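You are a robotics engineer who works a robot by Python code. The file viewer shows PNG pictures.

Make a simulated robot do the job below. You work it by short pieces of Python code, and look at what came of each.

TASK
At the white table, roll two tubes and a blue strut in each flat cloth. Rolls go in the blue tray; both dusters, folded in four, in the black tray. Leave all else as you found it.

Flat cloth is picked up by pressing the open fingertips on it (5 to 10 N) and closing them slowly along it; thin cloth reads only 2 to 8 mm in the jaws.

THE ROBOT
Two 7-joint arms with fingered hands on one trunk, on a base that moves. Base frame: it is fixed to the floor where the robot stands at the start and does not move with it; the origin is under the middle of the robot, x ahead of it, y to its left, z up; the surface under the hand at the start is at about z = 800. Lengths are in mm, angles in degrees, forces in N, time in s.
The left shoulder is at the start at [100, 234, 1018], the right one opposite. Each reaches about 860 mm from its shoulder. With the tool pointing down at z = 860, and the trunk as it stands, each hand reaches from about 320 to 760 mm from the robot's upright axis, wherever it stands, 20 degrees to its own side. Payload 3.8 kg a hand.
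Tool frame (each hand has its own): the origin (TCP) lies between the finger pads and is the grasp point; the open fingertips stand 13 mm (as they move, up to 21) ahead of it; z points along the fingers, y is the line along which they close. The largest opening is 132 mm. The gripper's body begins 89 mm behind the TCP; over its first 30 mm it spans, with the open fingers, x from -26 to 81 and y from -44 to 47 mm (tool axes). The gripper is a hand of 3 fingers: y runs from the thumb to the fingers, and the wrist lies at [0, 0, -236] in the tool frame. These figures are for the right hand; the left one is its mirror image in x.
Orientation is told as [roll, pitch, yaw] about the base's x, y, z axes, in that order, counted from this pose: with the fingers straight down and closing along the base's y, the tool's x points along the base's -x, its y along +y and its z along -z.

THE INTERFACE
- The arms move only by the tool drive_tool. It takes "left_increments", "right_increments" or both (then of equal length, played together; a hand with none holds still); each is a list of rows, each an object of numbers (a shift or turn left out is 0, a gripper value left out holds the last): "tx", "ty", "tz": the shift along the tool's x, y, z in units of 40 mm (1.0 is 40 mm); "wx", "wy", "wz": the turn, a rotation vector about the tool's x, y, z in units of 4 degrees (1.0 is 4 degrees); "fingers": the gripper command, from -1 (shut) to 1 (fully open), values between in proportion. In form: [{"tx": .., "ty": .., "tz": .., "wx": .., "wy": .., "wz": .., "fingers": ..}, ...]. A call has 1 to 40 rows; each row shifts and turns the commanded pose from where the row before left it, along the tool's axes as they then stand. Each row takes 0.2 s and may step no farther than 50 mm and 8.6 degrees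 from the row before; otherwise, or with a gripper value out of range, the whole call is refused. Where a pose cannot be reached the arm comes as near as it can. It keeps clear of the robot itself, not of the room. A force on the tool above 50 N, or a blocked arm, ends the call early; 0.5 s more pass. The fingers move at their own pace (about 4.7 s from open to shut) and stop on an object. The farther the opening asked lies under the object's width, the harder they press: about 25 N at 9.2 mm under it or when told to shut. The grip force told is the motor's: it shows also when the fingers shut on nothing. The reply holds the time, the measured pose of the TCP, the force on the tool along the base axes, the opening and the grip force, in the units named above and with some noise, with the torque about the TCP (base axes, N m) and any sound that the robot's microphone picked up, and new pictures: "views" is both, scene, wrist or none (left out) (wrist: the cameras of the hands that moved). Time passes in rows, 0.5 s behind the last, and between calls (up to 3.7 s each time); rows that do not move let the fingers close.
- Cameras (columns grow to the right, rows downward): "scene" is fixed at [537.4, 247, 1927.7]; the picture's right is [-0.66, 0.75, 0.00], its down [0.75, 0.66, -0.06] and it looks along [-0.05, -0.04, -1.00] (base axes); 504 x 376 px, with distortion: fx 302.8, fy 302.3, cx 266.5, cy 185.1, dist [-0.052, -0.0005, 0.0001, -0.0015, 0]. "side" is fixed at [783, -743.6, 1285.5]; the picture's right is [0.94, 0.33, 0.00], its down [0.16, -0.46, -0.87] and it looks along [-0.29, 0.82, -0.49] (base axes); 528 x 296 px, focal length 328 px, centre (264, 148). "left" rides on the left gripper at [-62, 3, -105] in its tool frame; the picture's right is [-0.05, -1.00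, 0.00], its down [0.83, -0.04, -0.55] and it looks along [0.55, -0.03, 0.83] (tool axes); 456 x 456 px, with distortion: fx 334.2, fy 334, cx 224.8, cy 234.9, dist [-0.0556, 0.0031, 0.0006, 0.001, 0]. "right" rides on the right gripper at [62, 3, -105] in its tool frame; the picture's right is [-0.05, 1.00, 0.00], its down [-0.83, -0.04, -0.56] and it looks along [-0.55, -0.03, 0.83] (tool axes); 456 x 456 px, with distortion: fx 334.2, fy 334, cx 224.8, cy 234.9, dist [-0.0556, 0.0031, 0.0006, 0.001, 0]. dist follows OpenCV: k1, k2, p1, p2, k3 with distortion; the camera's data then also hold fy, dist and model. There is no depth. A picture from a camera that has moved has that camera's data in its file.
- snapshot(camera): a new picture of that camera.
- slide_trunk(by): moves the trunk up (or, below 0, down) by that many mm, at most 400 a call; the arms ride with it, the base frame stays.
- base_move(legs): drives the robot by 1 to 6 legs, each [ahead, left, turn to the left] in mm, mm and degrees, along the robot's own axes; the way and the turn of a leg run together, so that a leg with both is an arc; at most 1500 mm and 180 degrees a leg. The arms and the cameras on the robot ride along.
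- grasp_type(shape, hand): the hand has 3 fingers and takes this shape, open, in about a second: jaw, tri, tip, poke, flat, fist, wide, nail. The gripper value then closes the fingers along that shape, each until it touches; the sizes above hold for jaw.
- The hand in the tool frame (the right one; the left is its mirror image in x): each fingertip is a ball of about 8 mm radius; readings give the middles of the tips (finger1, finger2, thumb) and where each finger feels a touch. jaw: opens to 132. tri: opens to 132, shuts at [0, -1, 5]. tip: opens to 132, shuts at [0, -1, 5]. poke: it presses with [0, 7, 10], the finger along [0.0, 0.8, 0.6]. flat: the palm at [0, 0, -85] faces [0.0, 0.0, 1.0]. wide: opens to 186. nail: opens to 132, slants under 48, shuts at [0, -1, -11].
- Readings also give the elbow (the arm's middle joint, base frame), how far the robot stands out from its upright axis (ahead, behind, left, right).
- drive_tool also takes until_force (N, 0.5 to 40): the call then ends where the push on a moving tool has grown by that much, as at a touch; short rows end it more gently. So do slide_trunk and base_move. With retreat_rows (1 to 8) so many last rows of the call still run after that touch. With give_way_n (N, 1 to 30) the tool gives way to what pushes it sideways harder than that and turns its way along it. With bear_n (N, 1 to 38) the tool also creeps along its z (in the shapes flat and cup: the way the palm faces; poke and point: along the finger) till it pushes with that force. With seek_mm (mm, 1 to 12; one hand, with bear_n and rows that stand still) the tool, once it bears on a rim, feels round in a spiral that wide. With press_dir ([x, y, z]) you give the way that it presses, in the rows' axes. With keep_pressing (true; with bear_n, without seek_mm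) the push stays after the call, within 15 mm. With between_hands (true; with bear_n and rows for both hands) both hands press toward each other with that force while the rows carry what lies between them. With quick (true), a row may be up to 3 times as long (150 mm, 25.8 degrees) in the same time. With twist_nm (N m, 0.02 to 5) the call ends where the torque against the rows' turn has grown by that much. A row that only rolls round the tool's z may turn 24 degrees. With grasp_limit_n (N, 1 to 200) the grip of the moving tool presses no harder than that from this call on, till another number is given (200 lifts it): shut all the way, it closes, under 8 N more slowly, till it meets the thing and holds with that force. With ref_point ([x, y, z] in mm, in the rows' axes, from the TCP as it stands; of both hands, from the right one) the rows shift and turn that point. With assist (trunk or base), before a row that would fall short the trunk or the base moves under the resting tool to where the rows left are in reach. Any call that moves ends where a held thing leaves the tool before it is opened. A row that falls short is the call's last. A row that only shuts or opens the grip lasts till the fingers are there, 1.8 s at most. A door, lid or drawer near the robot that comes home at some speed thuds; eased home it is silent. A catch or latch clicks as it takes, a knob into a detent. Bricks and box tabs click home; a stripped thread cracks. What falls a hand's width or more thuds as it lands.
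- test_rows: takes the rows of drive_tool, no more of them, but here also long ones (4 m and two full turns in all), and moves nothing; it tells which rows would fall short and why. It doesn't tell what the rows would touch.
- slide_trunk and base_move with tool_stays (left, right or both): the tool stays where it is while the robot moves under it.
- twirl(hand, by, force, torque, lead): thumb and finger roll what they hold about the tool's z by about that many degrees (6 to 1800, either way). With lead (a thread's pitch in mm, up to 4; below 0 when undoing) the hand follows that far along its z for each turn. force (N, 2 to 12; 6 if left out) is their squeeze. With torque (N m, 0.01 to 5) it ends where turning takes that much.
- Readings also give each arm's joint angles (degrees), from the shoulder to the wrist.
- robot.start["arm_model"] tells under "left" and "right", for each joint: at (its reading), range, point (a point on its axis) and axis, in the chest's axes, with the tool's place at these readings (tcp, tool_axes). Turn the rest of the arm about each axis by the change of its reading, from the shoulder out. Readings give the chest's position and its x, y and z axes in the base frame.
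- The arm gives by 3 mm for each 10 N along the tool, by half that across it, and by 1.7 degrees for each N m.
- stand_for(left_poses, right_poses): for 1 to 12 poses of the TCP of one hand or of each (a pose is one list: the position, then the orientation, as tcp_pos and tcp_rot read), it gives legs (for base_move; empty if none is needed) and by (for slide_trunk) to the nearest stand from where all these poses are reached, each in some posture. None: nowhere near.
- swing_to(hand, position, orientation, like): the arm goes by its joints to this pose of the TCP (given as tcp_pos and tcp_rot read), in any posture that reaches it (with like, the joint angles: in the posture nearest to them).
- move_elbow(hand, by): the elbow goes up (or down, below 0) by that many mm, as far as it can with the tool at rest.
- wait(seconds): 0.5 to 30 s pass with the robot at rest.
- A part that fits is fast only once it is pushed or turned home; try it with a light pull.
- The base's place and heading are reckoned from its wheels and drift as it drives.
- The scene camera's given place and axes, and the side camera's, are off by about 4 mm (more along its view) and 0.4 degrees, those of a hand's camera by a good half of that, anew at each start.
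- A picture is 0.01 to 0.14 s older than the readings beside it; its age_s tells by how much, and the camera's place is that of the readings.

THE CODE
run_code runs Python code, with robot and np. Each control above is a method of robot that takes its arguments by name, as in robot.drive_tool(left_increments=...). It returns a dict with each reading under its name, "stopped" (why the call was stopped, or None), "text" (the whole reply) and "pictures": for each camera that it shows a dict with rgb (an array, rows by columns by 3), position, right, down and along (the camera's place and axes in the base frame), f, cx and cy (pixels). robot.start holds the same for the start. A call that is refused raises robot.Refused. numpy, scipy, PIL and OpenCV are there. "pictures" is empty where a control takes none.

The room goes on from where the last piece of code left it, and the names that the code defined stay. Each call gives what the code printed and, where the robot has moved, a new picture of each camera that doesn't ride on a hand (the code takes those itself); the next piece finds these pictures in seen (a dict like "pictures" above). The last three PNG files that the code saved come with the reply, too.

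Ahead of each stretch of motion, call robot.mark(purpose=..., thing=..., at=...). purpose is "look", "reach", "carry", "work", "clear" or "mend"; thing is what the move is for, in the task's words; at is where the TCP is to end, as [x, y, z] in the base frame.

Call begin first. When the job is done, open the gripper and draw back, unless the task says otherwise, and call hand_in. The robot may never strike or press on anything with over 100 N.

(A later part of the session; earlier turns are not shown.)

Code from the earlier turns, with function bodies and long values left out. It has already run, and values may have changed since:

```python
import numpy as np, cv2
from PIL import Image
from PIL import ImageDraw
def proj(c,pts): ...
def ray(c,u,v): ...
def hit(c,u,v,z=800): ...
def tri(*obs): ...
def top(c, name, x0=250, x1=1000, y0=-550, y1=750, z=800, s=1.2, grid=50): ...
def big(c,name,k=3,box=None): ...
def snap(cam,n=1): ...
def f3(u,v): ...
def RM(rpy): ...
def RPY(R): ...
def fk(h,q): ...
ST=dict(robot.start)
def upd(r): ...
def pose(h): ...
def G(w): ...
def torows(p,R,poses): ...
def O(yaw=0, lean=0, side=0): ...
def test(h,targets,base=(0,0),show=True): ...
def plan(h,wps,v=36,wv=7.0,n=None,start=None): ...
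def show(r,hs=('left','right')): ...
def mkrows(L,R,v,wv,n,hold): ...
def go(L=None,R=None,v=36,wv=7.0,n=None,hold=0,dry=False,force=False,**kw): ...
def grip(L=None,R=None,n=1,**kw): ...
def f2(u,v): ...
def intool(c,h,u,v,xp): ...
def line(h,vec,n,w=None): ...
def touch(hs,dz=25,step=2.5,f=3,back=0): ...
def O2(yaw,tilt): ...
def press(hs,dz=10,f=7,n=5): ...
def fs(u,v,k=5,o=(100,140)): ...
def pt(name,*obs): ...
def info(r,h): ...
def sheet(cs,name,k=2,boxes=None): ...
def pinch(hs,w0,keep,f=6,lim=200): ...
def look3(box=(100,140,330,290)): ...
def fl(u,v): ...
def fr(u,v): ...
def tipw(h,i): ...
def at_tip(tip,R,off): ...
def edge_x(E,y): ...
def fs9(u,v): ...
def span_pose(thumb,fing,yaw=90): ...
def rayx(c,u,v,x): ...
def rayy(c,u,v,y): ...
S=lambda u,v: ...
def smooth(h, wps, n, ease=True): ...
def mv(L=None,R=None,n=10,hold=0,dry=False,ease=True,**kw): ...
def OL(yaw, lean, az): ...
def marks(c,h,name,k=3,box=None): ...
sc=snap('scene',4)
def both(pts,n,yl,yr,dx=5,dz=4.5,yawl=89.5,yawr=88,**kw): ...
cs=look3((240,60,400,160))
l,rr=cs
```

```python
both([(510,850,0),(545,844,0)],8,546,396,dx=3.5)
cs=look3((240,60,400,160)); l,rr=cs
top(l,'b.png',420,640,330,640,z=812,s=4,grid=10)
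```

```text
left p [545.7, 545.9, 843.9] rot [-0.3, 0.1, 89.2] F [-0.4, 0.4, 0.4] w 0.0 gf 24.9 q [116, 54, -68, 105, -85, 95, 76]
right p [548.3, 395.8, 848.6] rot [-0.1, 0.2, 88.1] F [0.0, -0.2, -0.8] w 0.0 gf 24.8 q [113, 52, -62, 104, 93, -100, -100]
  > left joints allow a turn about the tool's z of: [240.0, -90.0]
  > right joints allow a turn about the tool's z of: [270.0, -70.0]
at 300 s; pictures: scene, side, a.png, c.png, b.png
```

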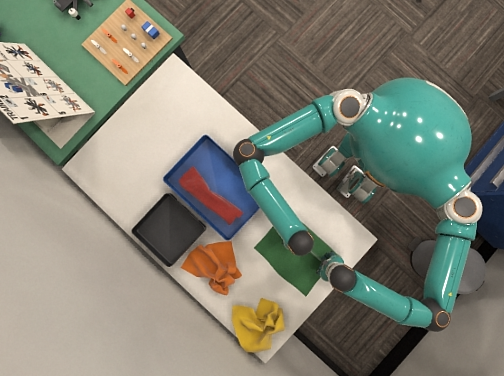

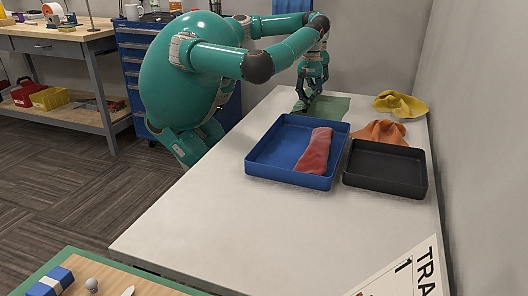

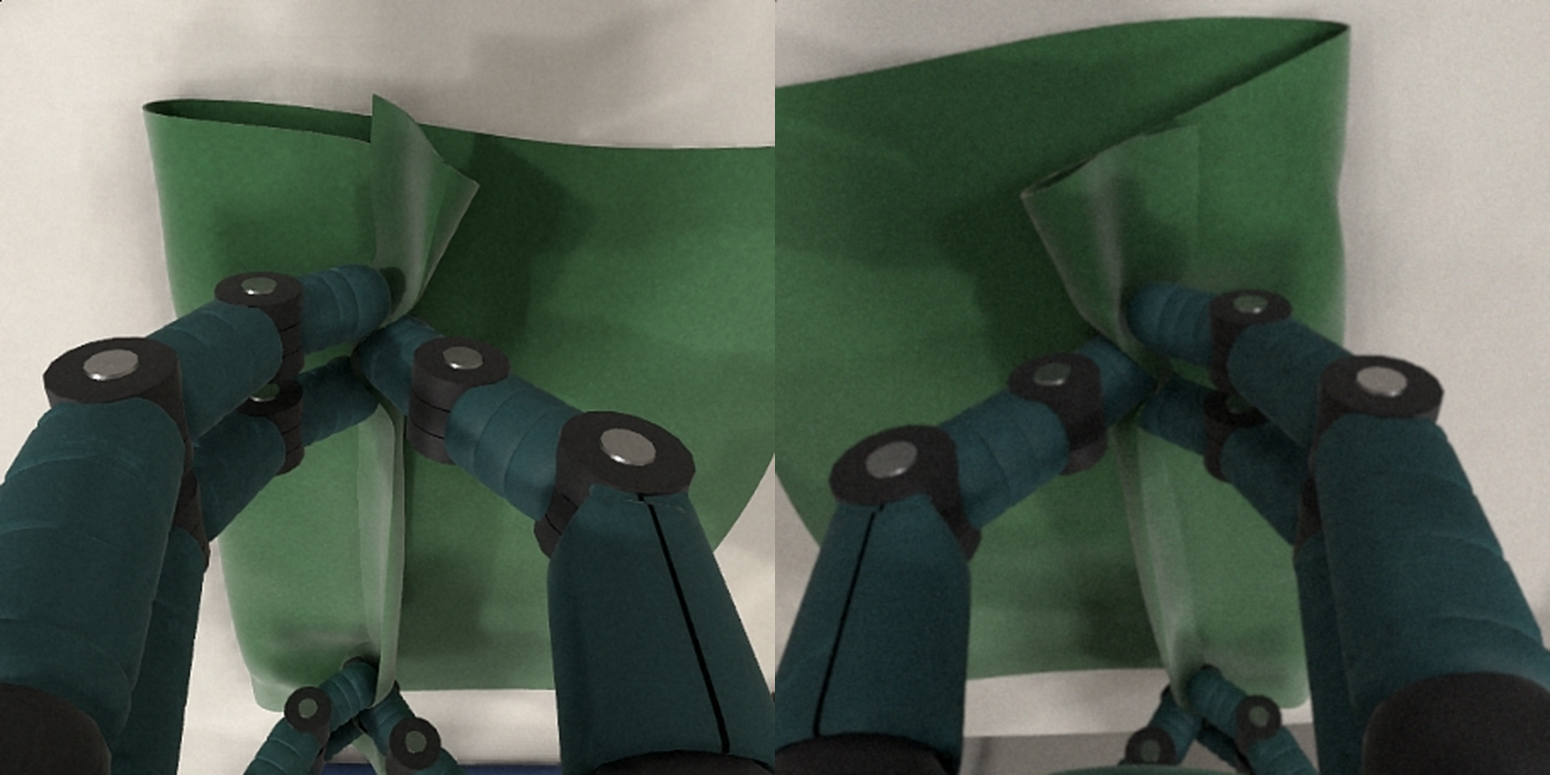

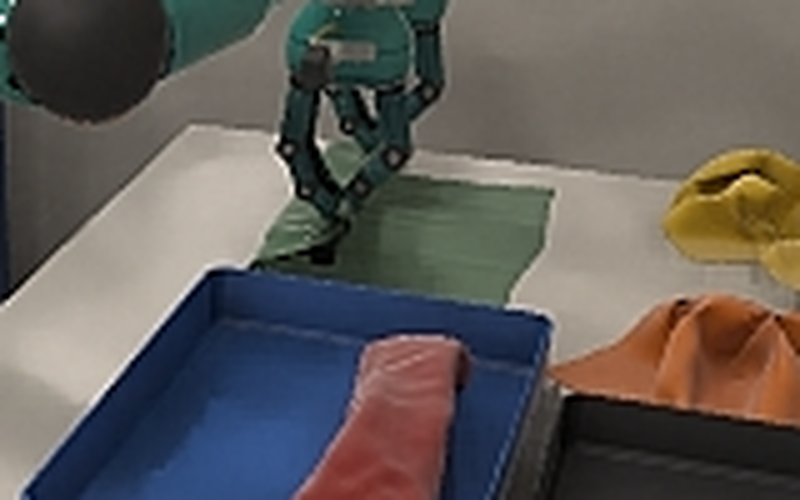

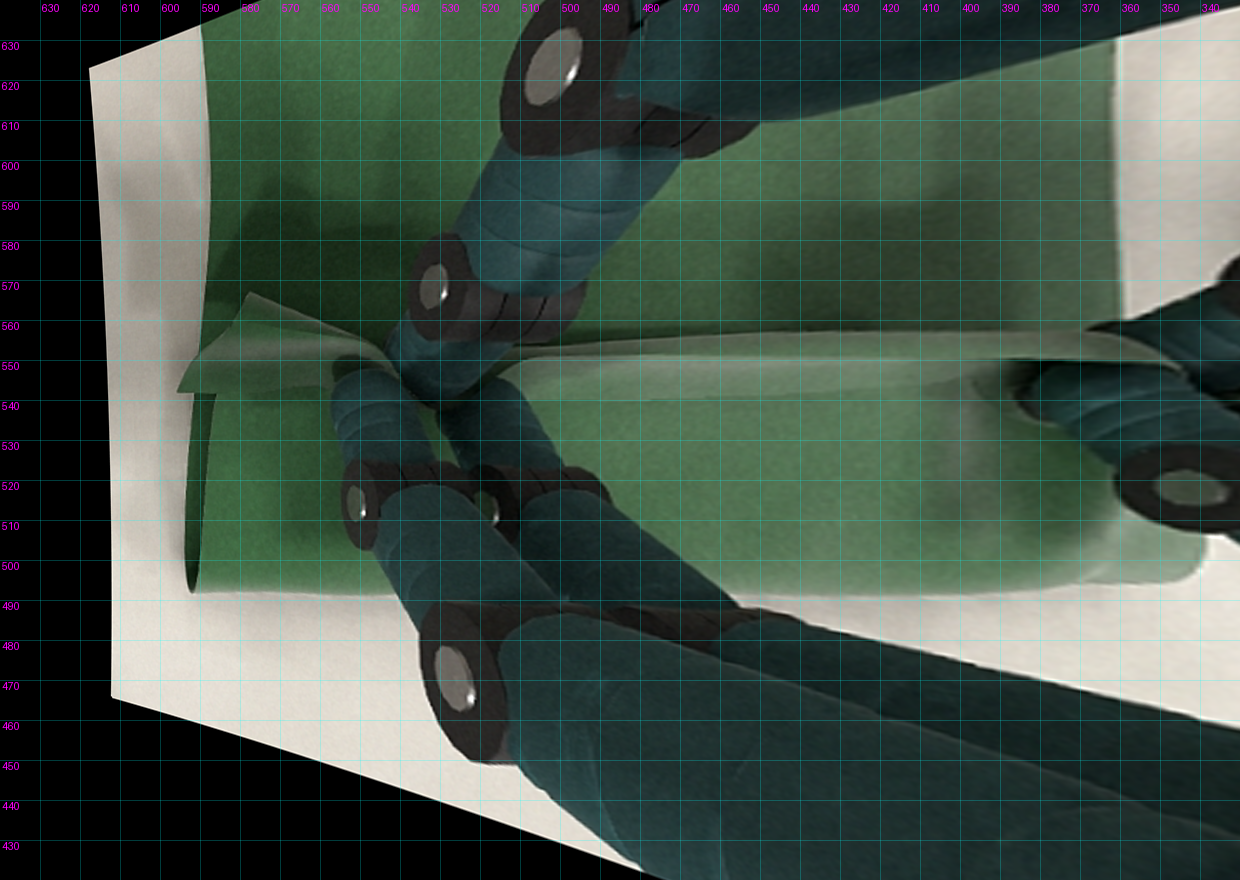

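```python
s=snap('side',4)
print(hit(s,240+322/5,60+255/5,807).round())
both([(564,837,-8),(582,822,-18)],7,546,396,dx=3.5)
cs=look3((240,60,400,160)); l,rr=cs
top(l,'b.png',440,660,330,640,z=812,s=4,grid=10)
s=snap('side',4); big(s,'c.png',12,(275,75,365,130))
```

```text
[547. 377. 807.]
left p [580.8, 545.4, 821.7] rot [18.2, 0.1, 89.4] F [-0.3, -0.4, 0.4] w 0.0 gf 24.5 q [115, 44, -70, 76, -75, 103, 59]
right p [585.8, 395.0, 826.3] rot [17.8, 0.4, 87.8] F [-0.5, 0.3, -0.1] w 0.0 gf 25.3 q [114, 44, -68, 75, 104, -104, -118]
  > left joints allow a turn about the tool's z of: [230.0, -120.0]
  > right joints allow a turn about the tool's z of: [300.0, -50.0]
at 303 s; pictures: scene, side, a.png, b.png, c.png
```

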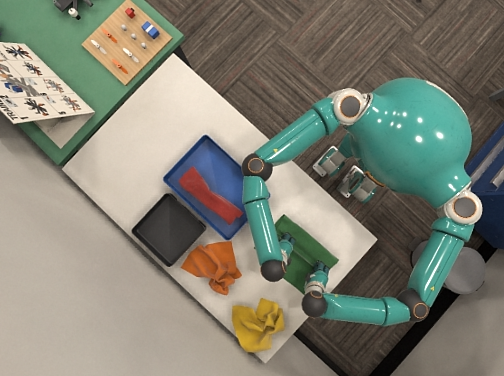

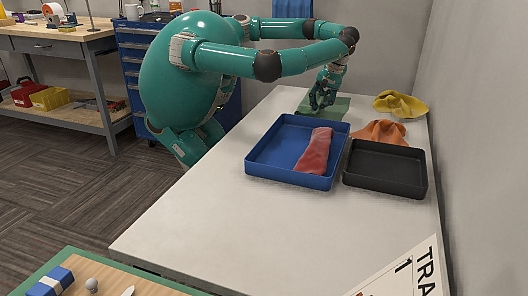

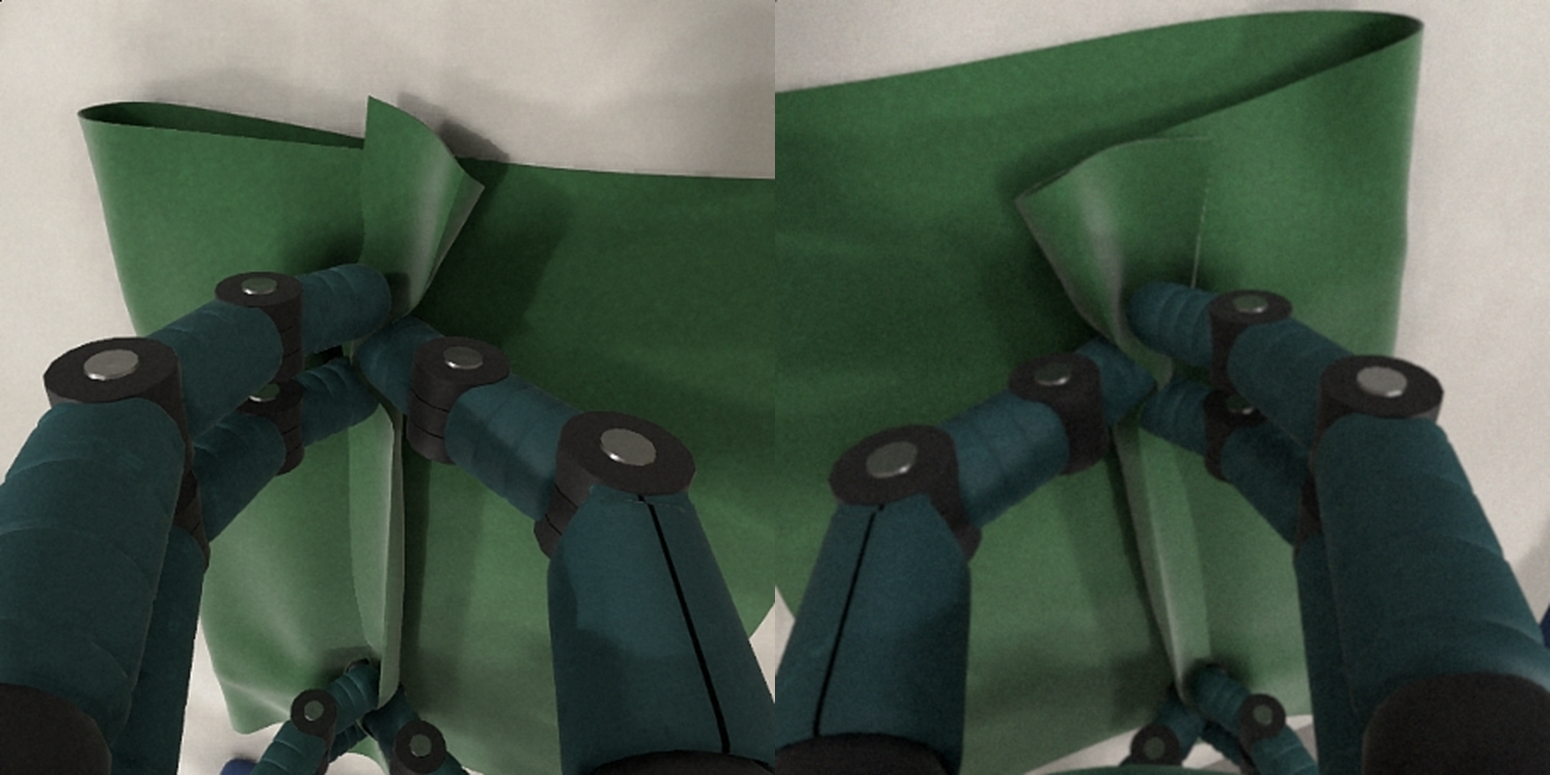

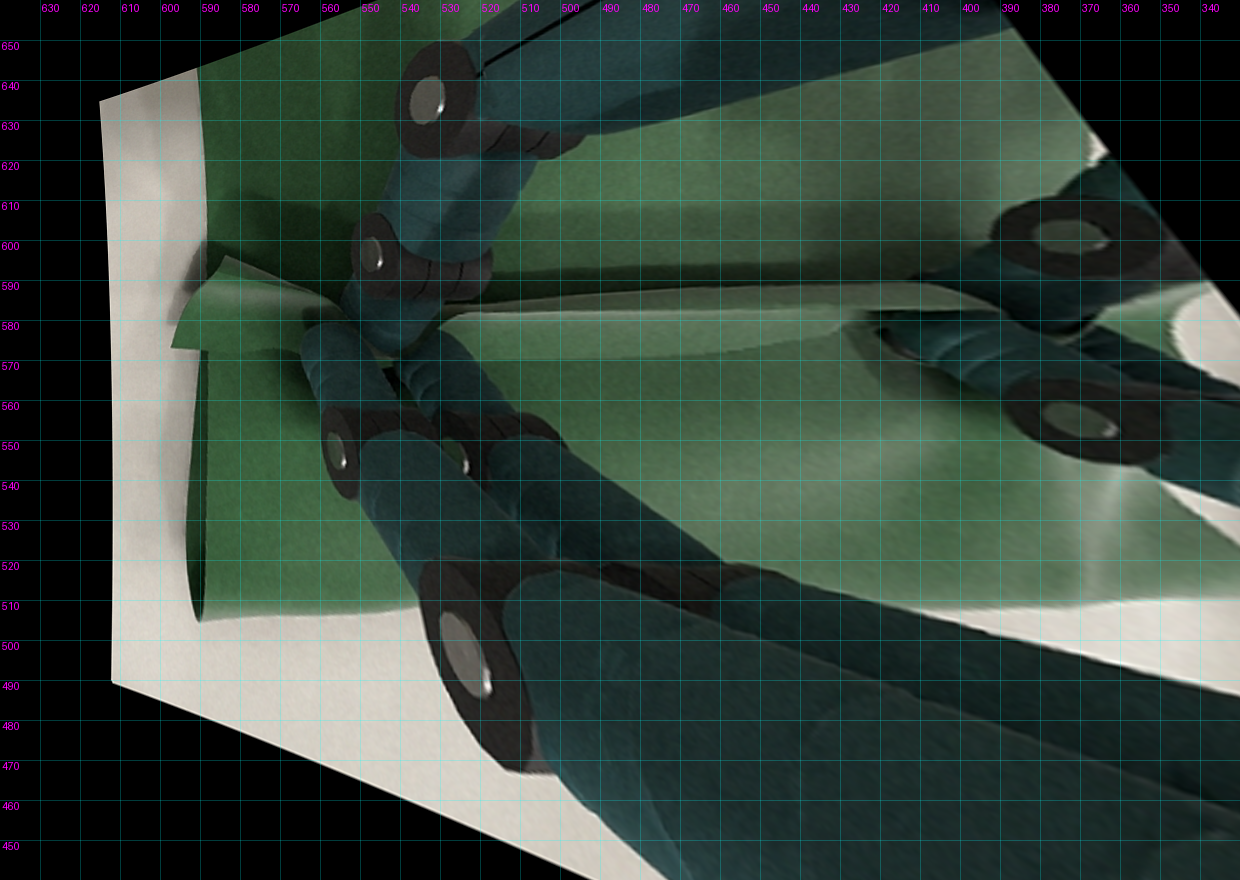

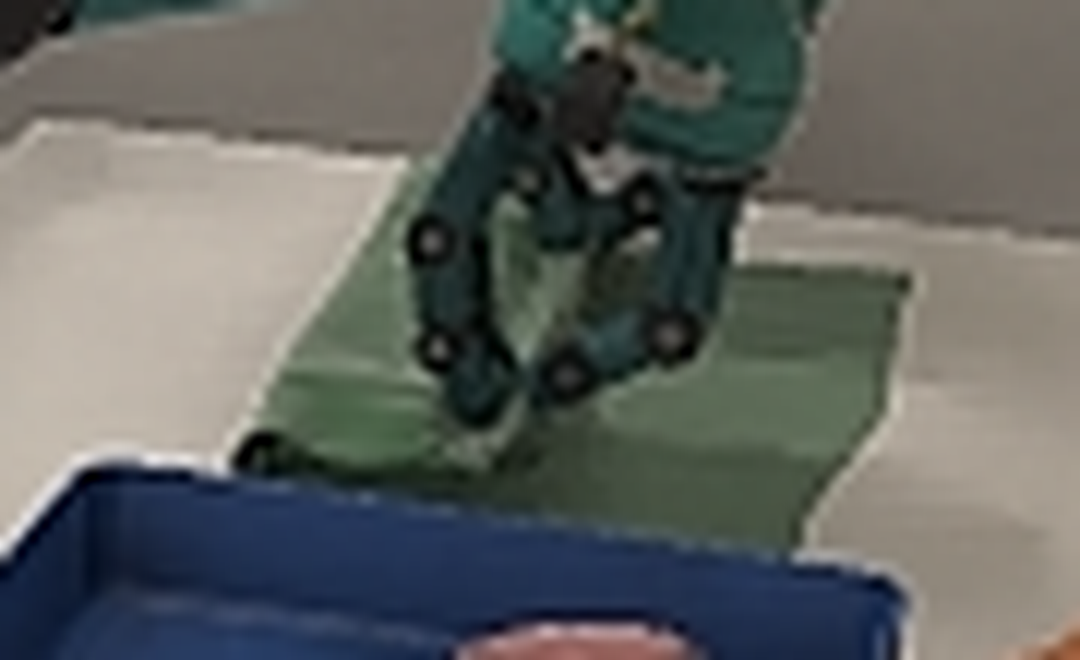

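```python
robot.mark(purpose="clear",thing="near edge of the green cloth",at=[592,546,835])
pl,Rl=pose('left'); pr,Rr=pose('right')
seq=[([2,0,-2],10),([5,0,-3],16),([8,0,-2],22),([11,0,1],26),([14,0,8],31)]
r=upd(robot.drive_tool(left_increments=torows(pl,Rl,[(pl+d,Rl,w) for d,w in seq]),right_increments=torows(pr,Rr,[(pr+d,Rr,w) for d,w in seq]))); show(r,['left','right'])
cs=look3((240,60,400,160)); l,rr=cs
```

```text
left p [595.4, 546.3, 830.1] rot [18.1, 0.1, 89.5] F [-0.4, 0.1, -0.1] w 31.5 gf 0.1 q [118, 43, -72, 71, -74, 104, 56]
right p [599.9, 395.3, 834.6] rot [17.8, 0.5, 87.8] F [-0.2, -0.4, -0.6] w 31.9 gf 0.1 q [117, 42, -70, 70, 105, -105, -121]
  > left joints allow a turn about the tool's z of: [230.0, -120.0]
  > right joints allow a turn about the tool's z of: [320.0, -50.0]
at 304 s; pictures: scene, side, a.png, c.png
```

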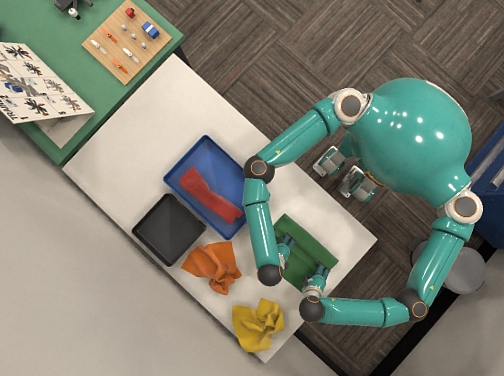

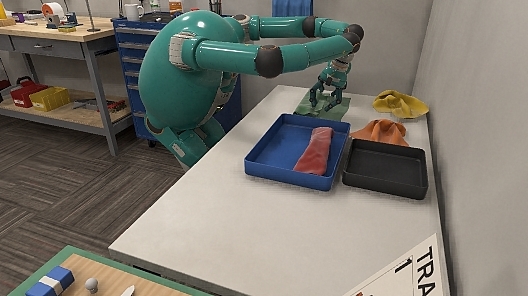

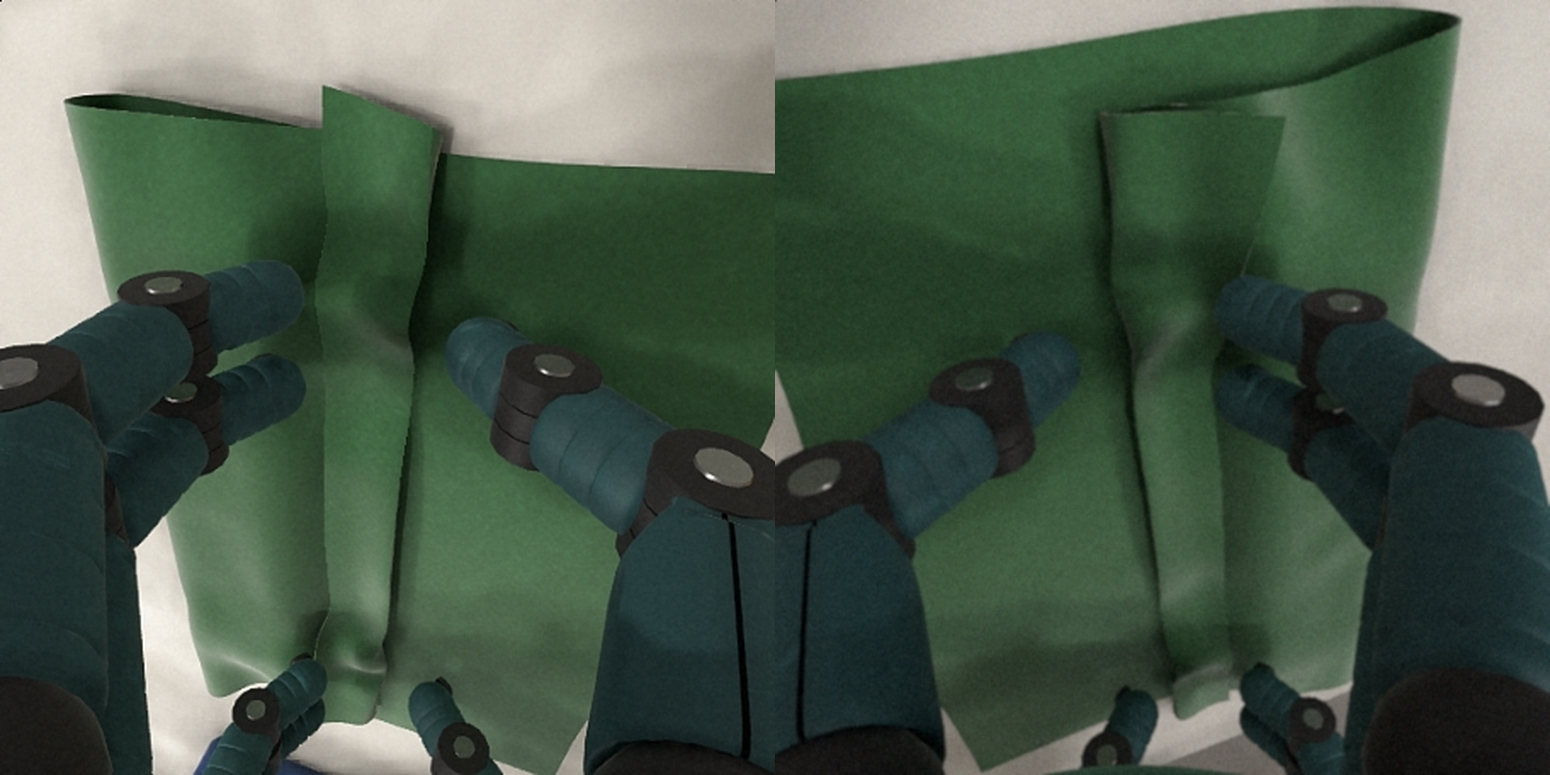

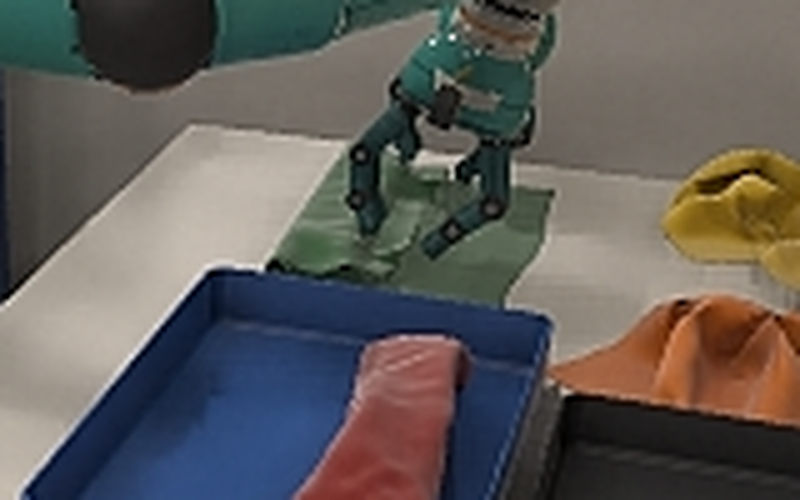

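```python
robot.mark(purpose="reach",thing="far edge of the green cloth",at=[664,546,811])
both([(615,842,-12),(662,830,0)],7,546,394,dx=3,yawl=90,yawr=87)
cs=look3((240,60,400,160)); l,rr=cs
top(l,'b.png',500,730,320,630,z=798,s=4,grid=10); top(rr,'c.png',500,730,310,620,z=803,s=4,grid=10)
```

```text
left p [662.3, 545.9, 829.3] rot [0.1, 0.2, 90.0] F [-0.3, 0.3, 0.3] w 31.7 gf 0.1 q [120, 44, -73, 73, -86, 94, 55]
right p [664.8, 394.1, 833.8] rot [0.2, 0.2, 87.1] F [-0.1, 0.0, -0.5] w 32.1 gf 0.0 q [119, 44, -70, 72, 92, -96, -122]
  > left joints allow a turn about the tool's z of: [220.0, -120.0]
  > right joints allow a turn about the tool's z of: [290.0, -50.0]
at 306 s; pictures: scene, side, a.png, b.png, c.png
```

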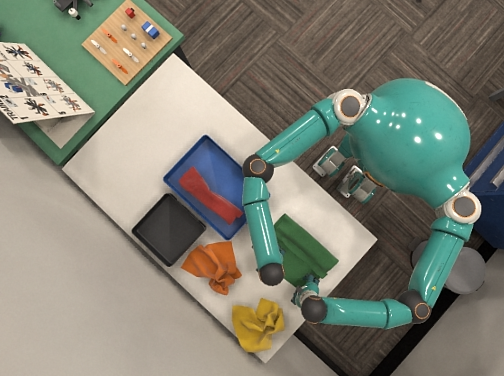

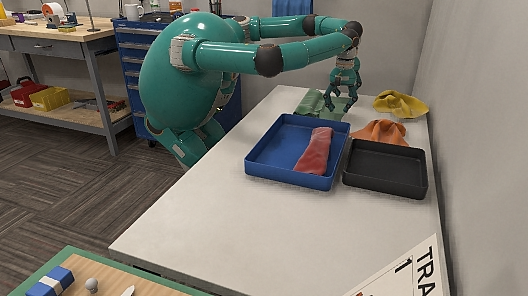

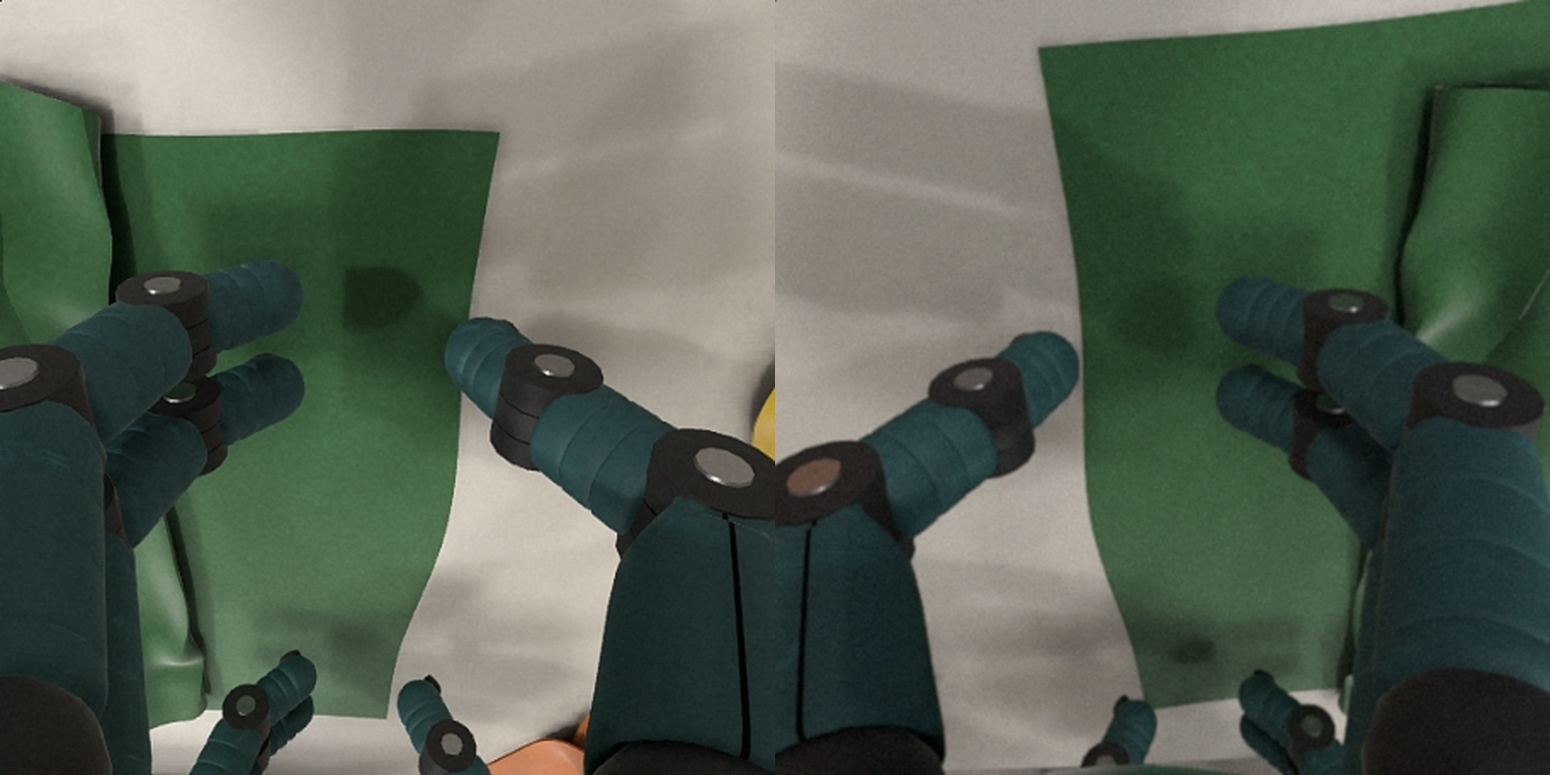

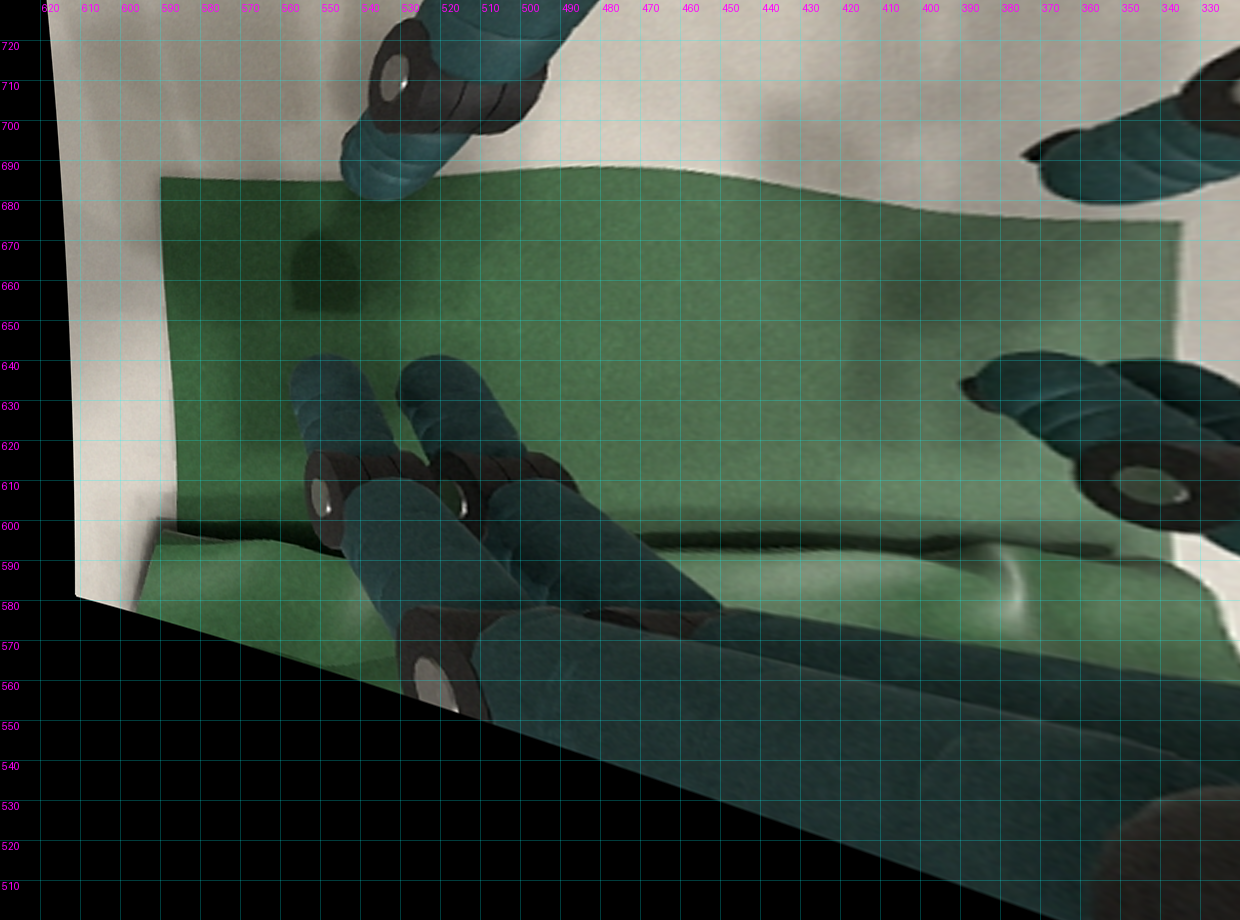

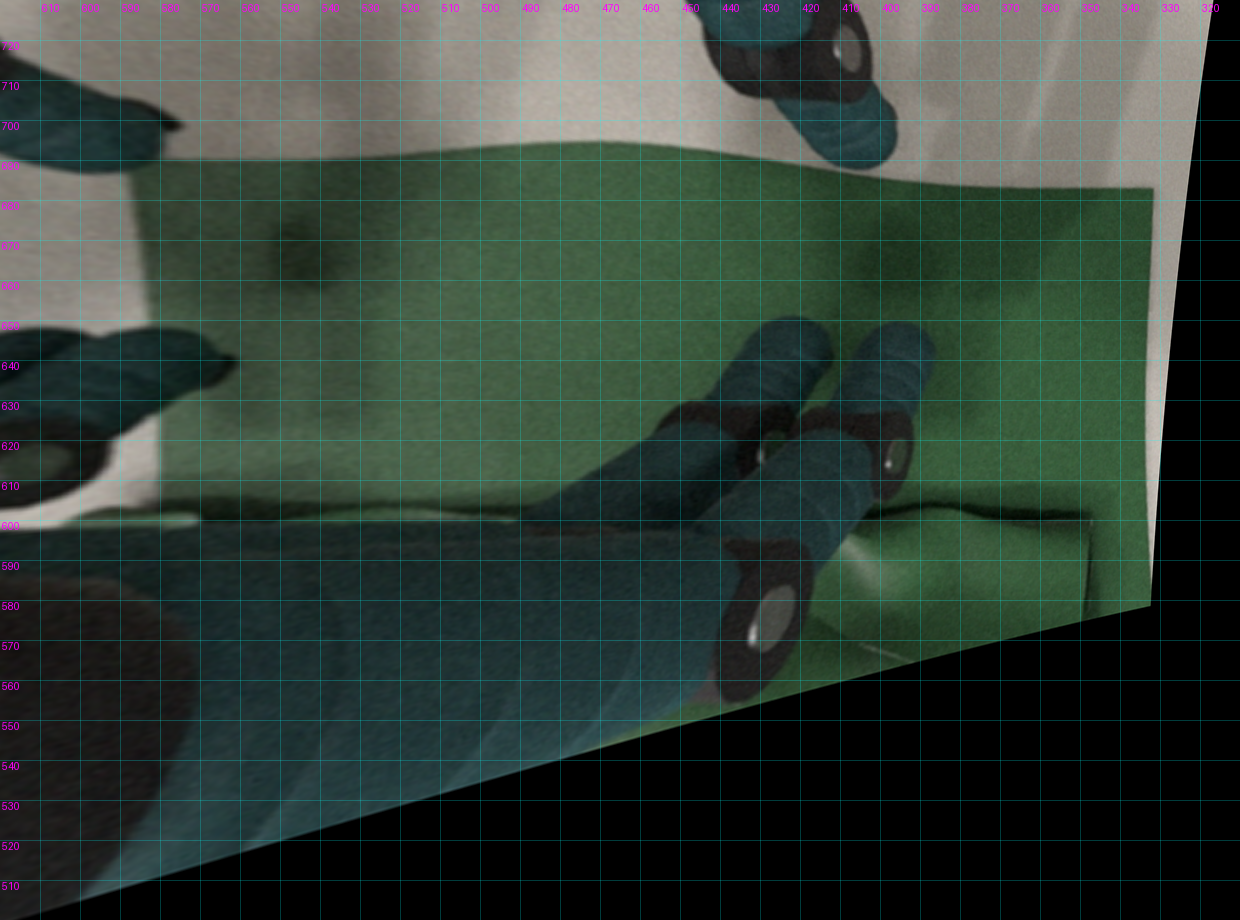

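```python
mv(L=[([657,546,814],O(90,0))],R=[([657.3,392,820],O(87,0))],n=3)
r=press(['left','right'],dz=4,f=6,n=4)
l=snap('left'); rr=snap('right')
sheet_=Image.new('RGB',(1840,760)); sheet_.paste(marks(l,'left',None,4,(100,110,330,300)),(0,0)); sheet_.paste(marks(rr,'right',None,4,(130,110,360,300)),(920,0)); sheet_.save('a.png')
```

```text
left p [656.0, 545.1, 814.1] rot [0.2, 0.2, 90.0] F [-0.3, 0.0, -0.1] w 31.7 gf 0.1 q [118, 45, -74, 75, -87, 92, 57]
right p [657.1, 391.4, 820.0] rot [-0.2, -0.1, 87.1] F [-0.1, -0.3, -0.4] w 32.1 gf 0.0 q [117, 45, -70, 76, 91, -94, -120]
  > left joints allow a turn about the tool's z of: [220.0, -110.0]
  > right joints allow a turn about the tool's z of: [290.0, -50.0]
left p [656.5, 545.3, 811.0] rot [0.1, 0.1, 90.0] F [-0.4, 0.2, 6.8] w 28.8 gf 0.1 q [118, 44, -74, 75, -88, 92, 57]
right p [656.0, 392.0, 817.9] rot [-0.1, -0.2, 87.1] F [0.3, -1.1, 5.6] w 31.3 gf 0.1 q [117, 45, -70, 76, 91, -94, -120]
  > left joints allow a turn about the tool's z of: [220.0, -110.0]
  > right joints allow a turn about the tool's z of: [290.0, -50.0]
None
None
at 309 s; pictures: scene, side, a.png
```

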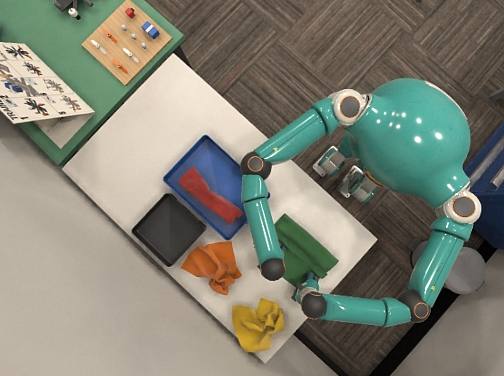

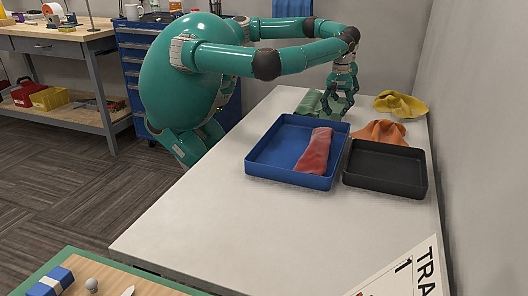

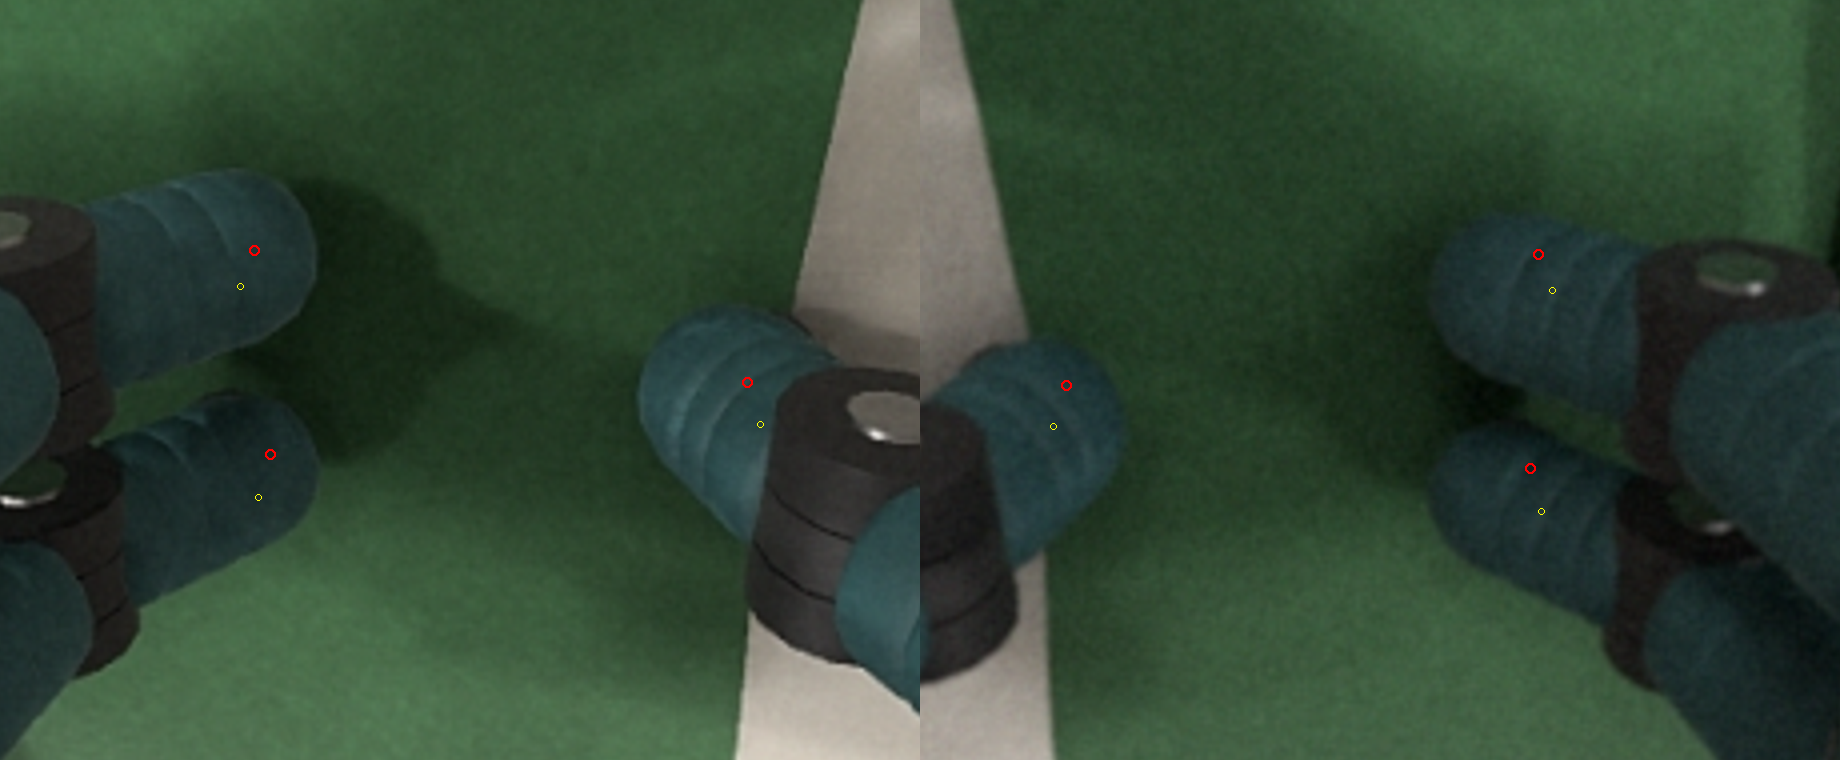

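```python
robot.mark(purpose="work",thing="green cloth: wrap the far part back over the bundle",at=[480,546,818])
r=pinch(['left','right'],31,+1,f=6)
cs=look3((240,60,400,160)); l,rr=cs
```

```text
left p [642.7, 544.6, 810.5] rot [0.1, 0.1, 90.0] F [0.0, -1.5, 4.6] w 0.0 gf 25.2 q [118, 46, -73, 80, -87, 92, 59]
right p [643.7, 394.2, 818.5] rot [-0.5, -0.3, 87.2] F [1.4, 1.3, 4.6] w 0.0 gf 25.3 q [116, 46, -70, 81, 91, -94, -117]
  > left joints allow a turn about the tool's z of: [230.0, -110.0]
  > right joints allow a turn about the tool's z of: [290.0, -50.0]
   tips [[-11.9, 1.7, 5.2], [12.2, 4.1, 5.4], [-0.5, -4.9, 3.6]] touch None t 311.1
   tips [[12.1, 2.6, 5.4], [-11.8, 5.8, 6.0], [-1.4, -5.2, 4.9]] touch [None, None, [0.0, -8.2, 14.6]] t 311.1
at 313 s; pictures: scene, side, a.png, c.png
```

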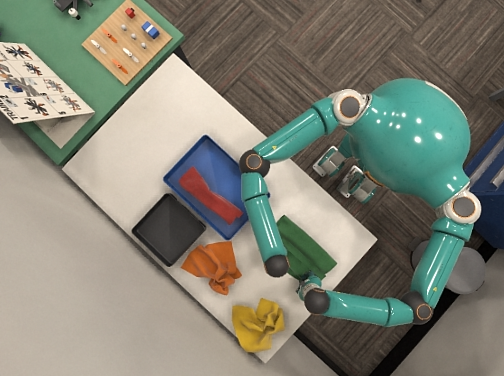

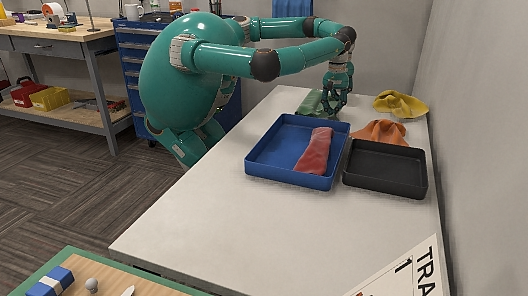

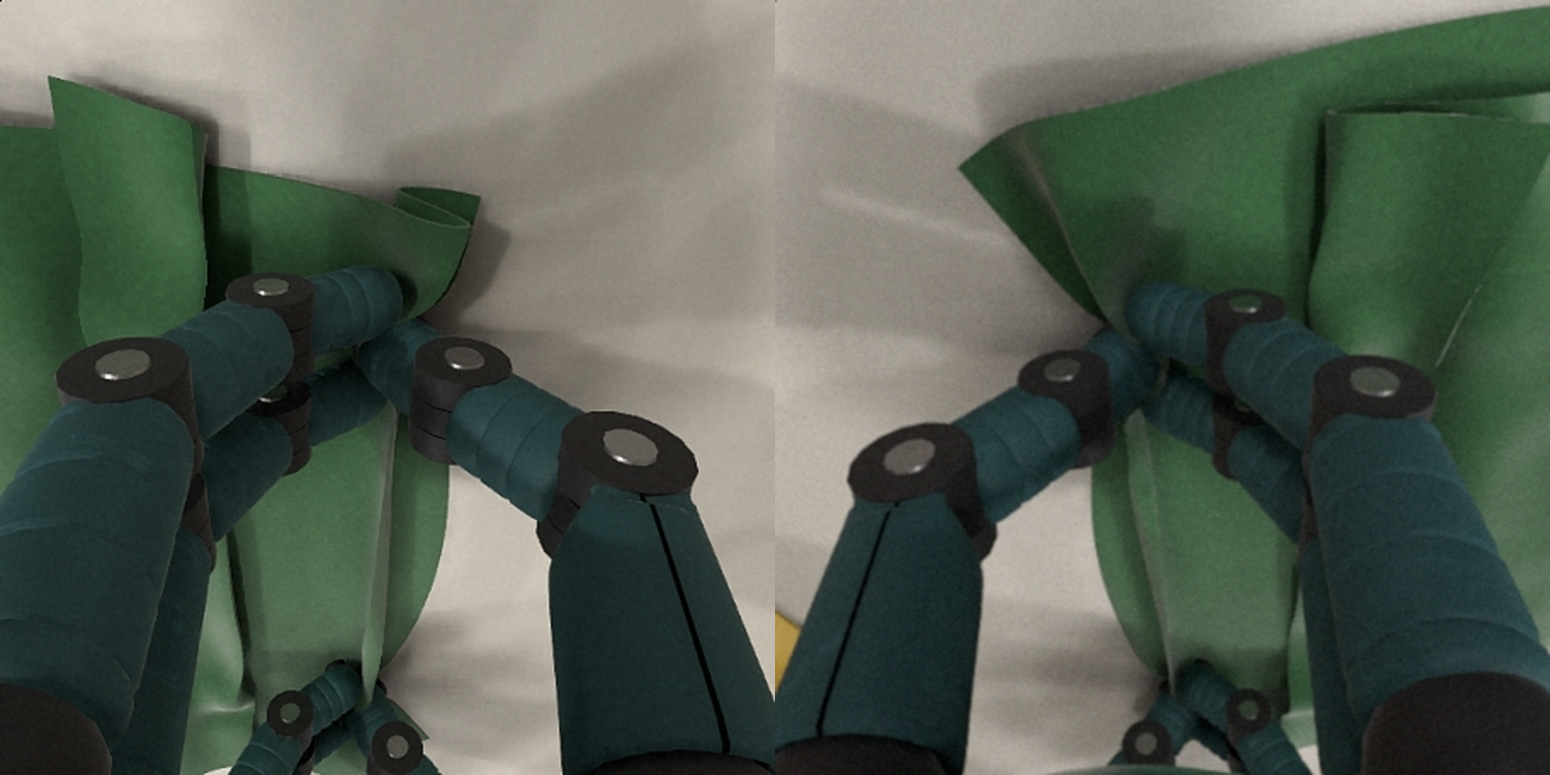

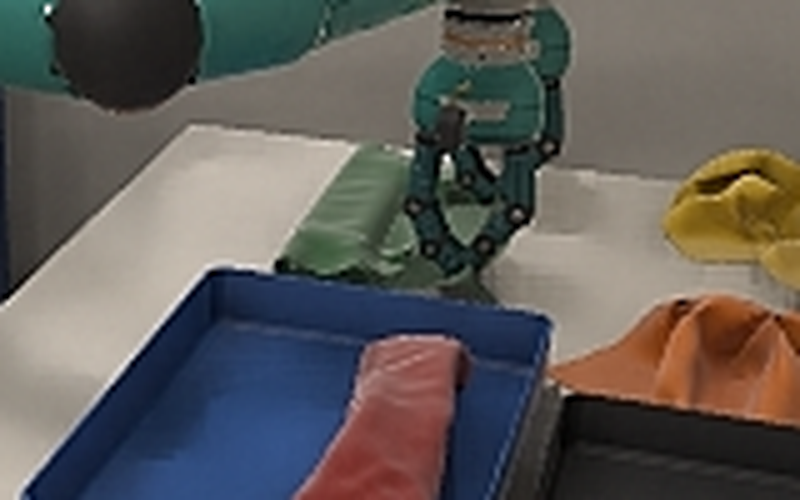

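```python
both([(640,828,0),(622,853,0),(592,868,0),(555,868,0),(515,855,0)],14,541.5,397,dx=2,dz=6,yawl=90,yawr=87.5)
info(ST,'left'); info(ST,'right')
cs=look3((240,60,400,160)); l,rr=cs
s=snap('side',4); big(s,'c.png',12,(265,75,355,130))
```

```text
left p [515.2, 542.2, 852.7] rot [0.3, 0.1, 90.1] F [0.2, 0.4, 0.2] w 0.0 gf 25.3 q [119, 55, -69, 111, -81, 95, 83]
right p [516.7, 396.2, 858.6] rot [0.7, 0.2, 87.2] F [0.3, -0.5, -0.2] w 0.0 gf 24.8 q [117, 55, -65, 110, 98, -98, -94]
  > left joints allow a turn about the tool's z of: [250.0, -90.0]
  > right joints allow a turn about the tool's z of: [270.0, -70.0]
   tips [[-11.9, 1.7, 5.2], [12.2, 4.1, 5.4], [-0.5, -4.9, 3.6]] touch [[-12.3, 7.5, 5.8], [11.5, 6.7, 6.7], [-0.6, -6.3, 4.8]] t 317.8
   tips [[12.1, 2.6, 5.4], [-11.8, 5.8, 6.0], [-0.8, -4.9, 4.9]] touch [None, None, [0.0, -8.2, 14.6]] t 317.8
at 318 s; pictures: scene, side, a.png, c.png
```

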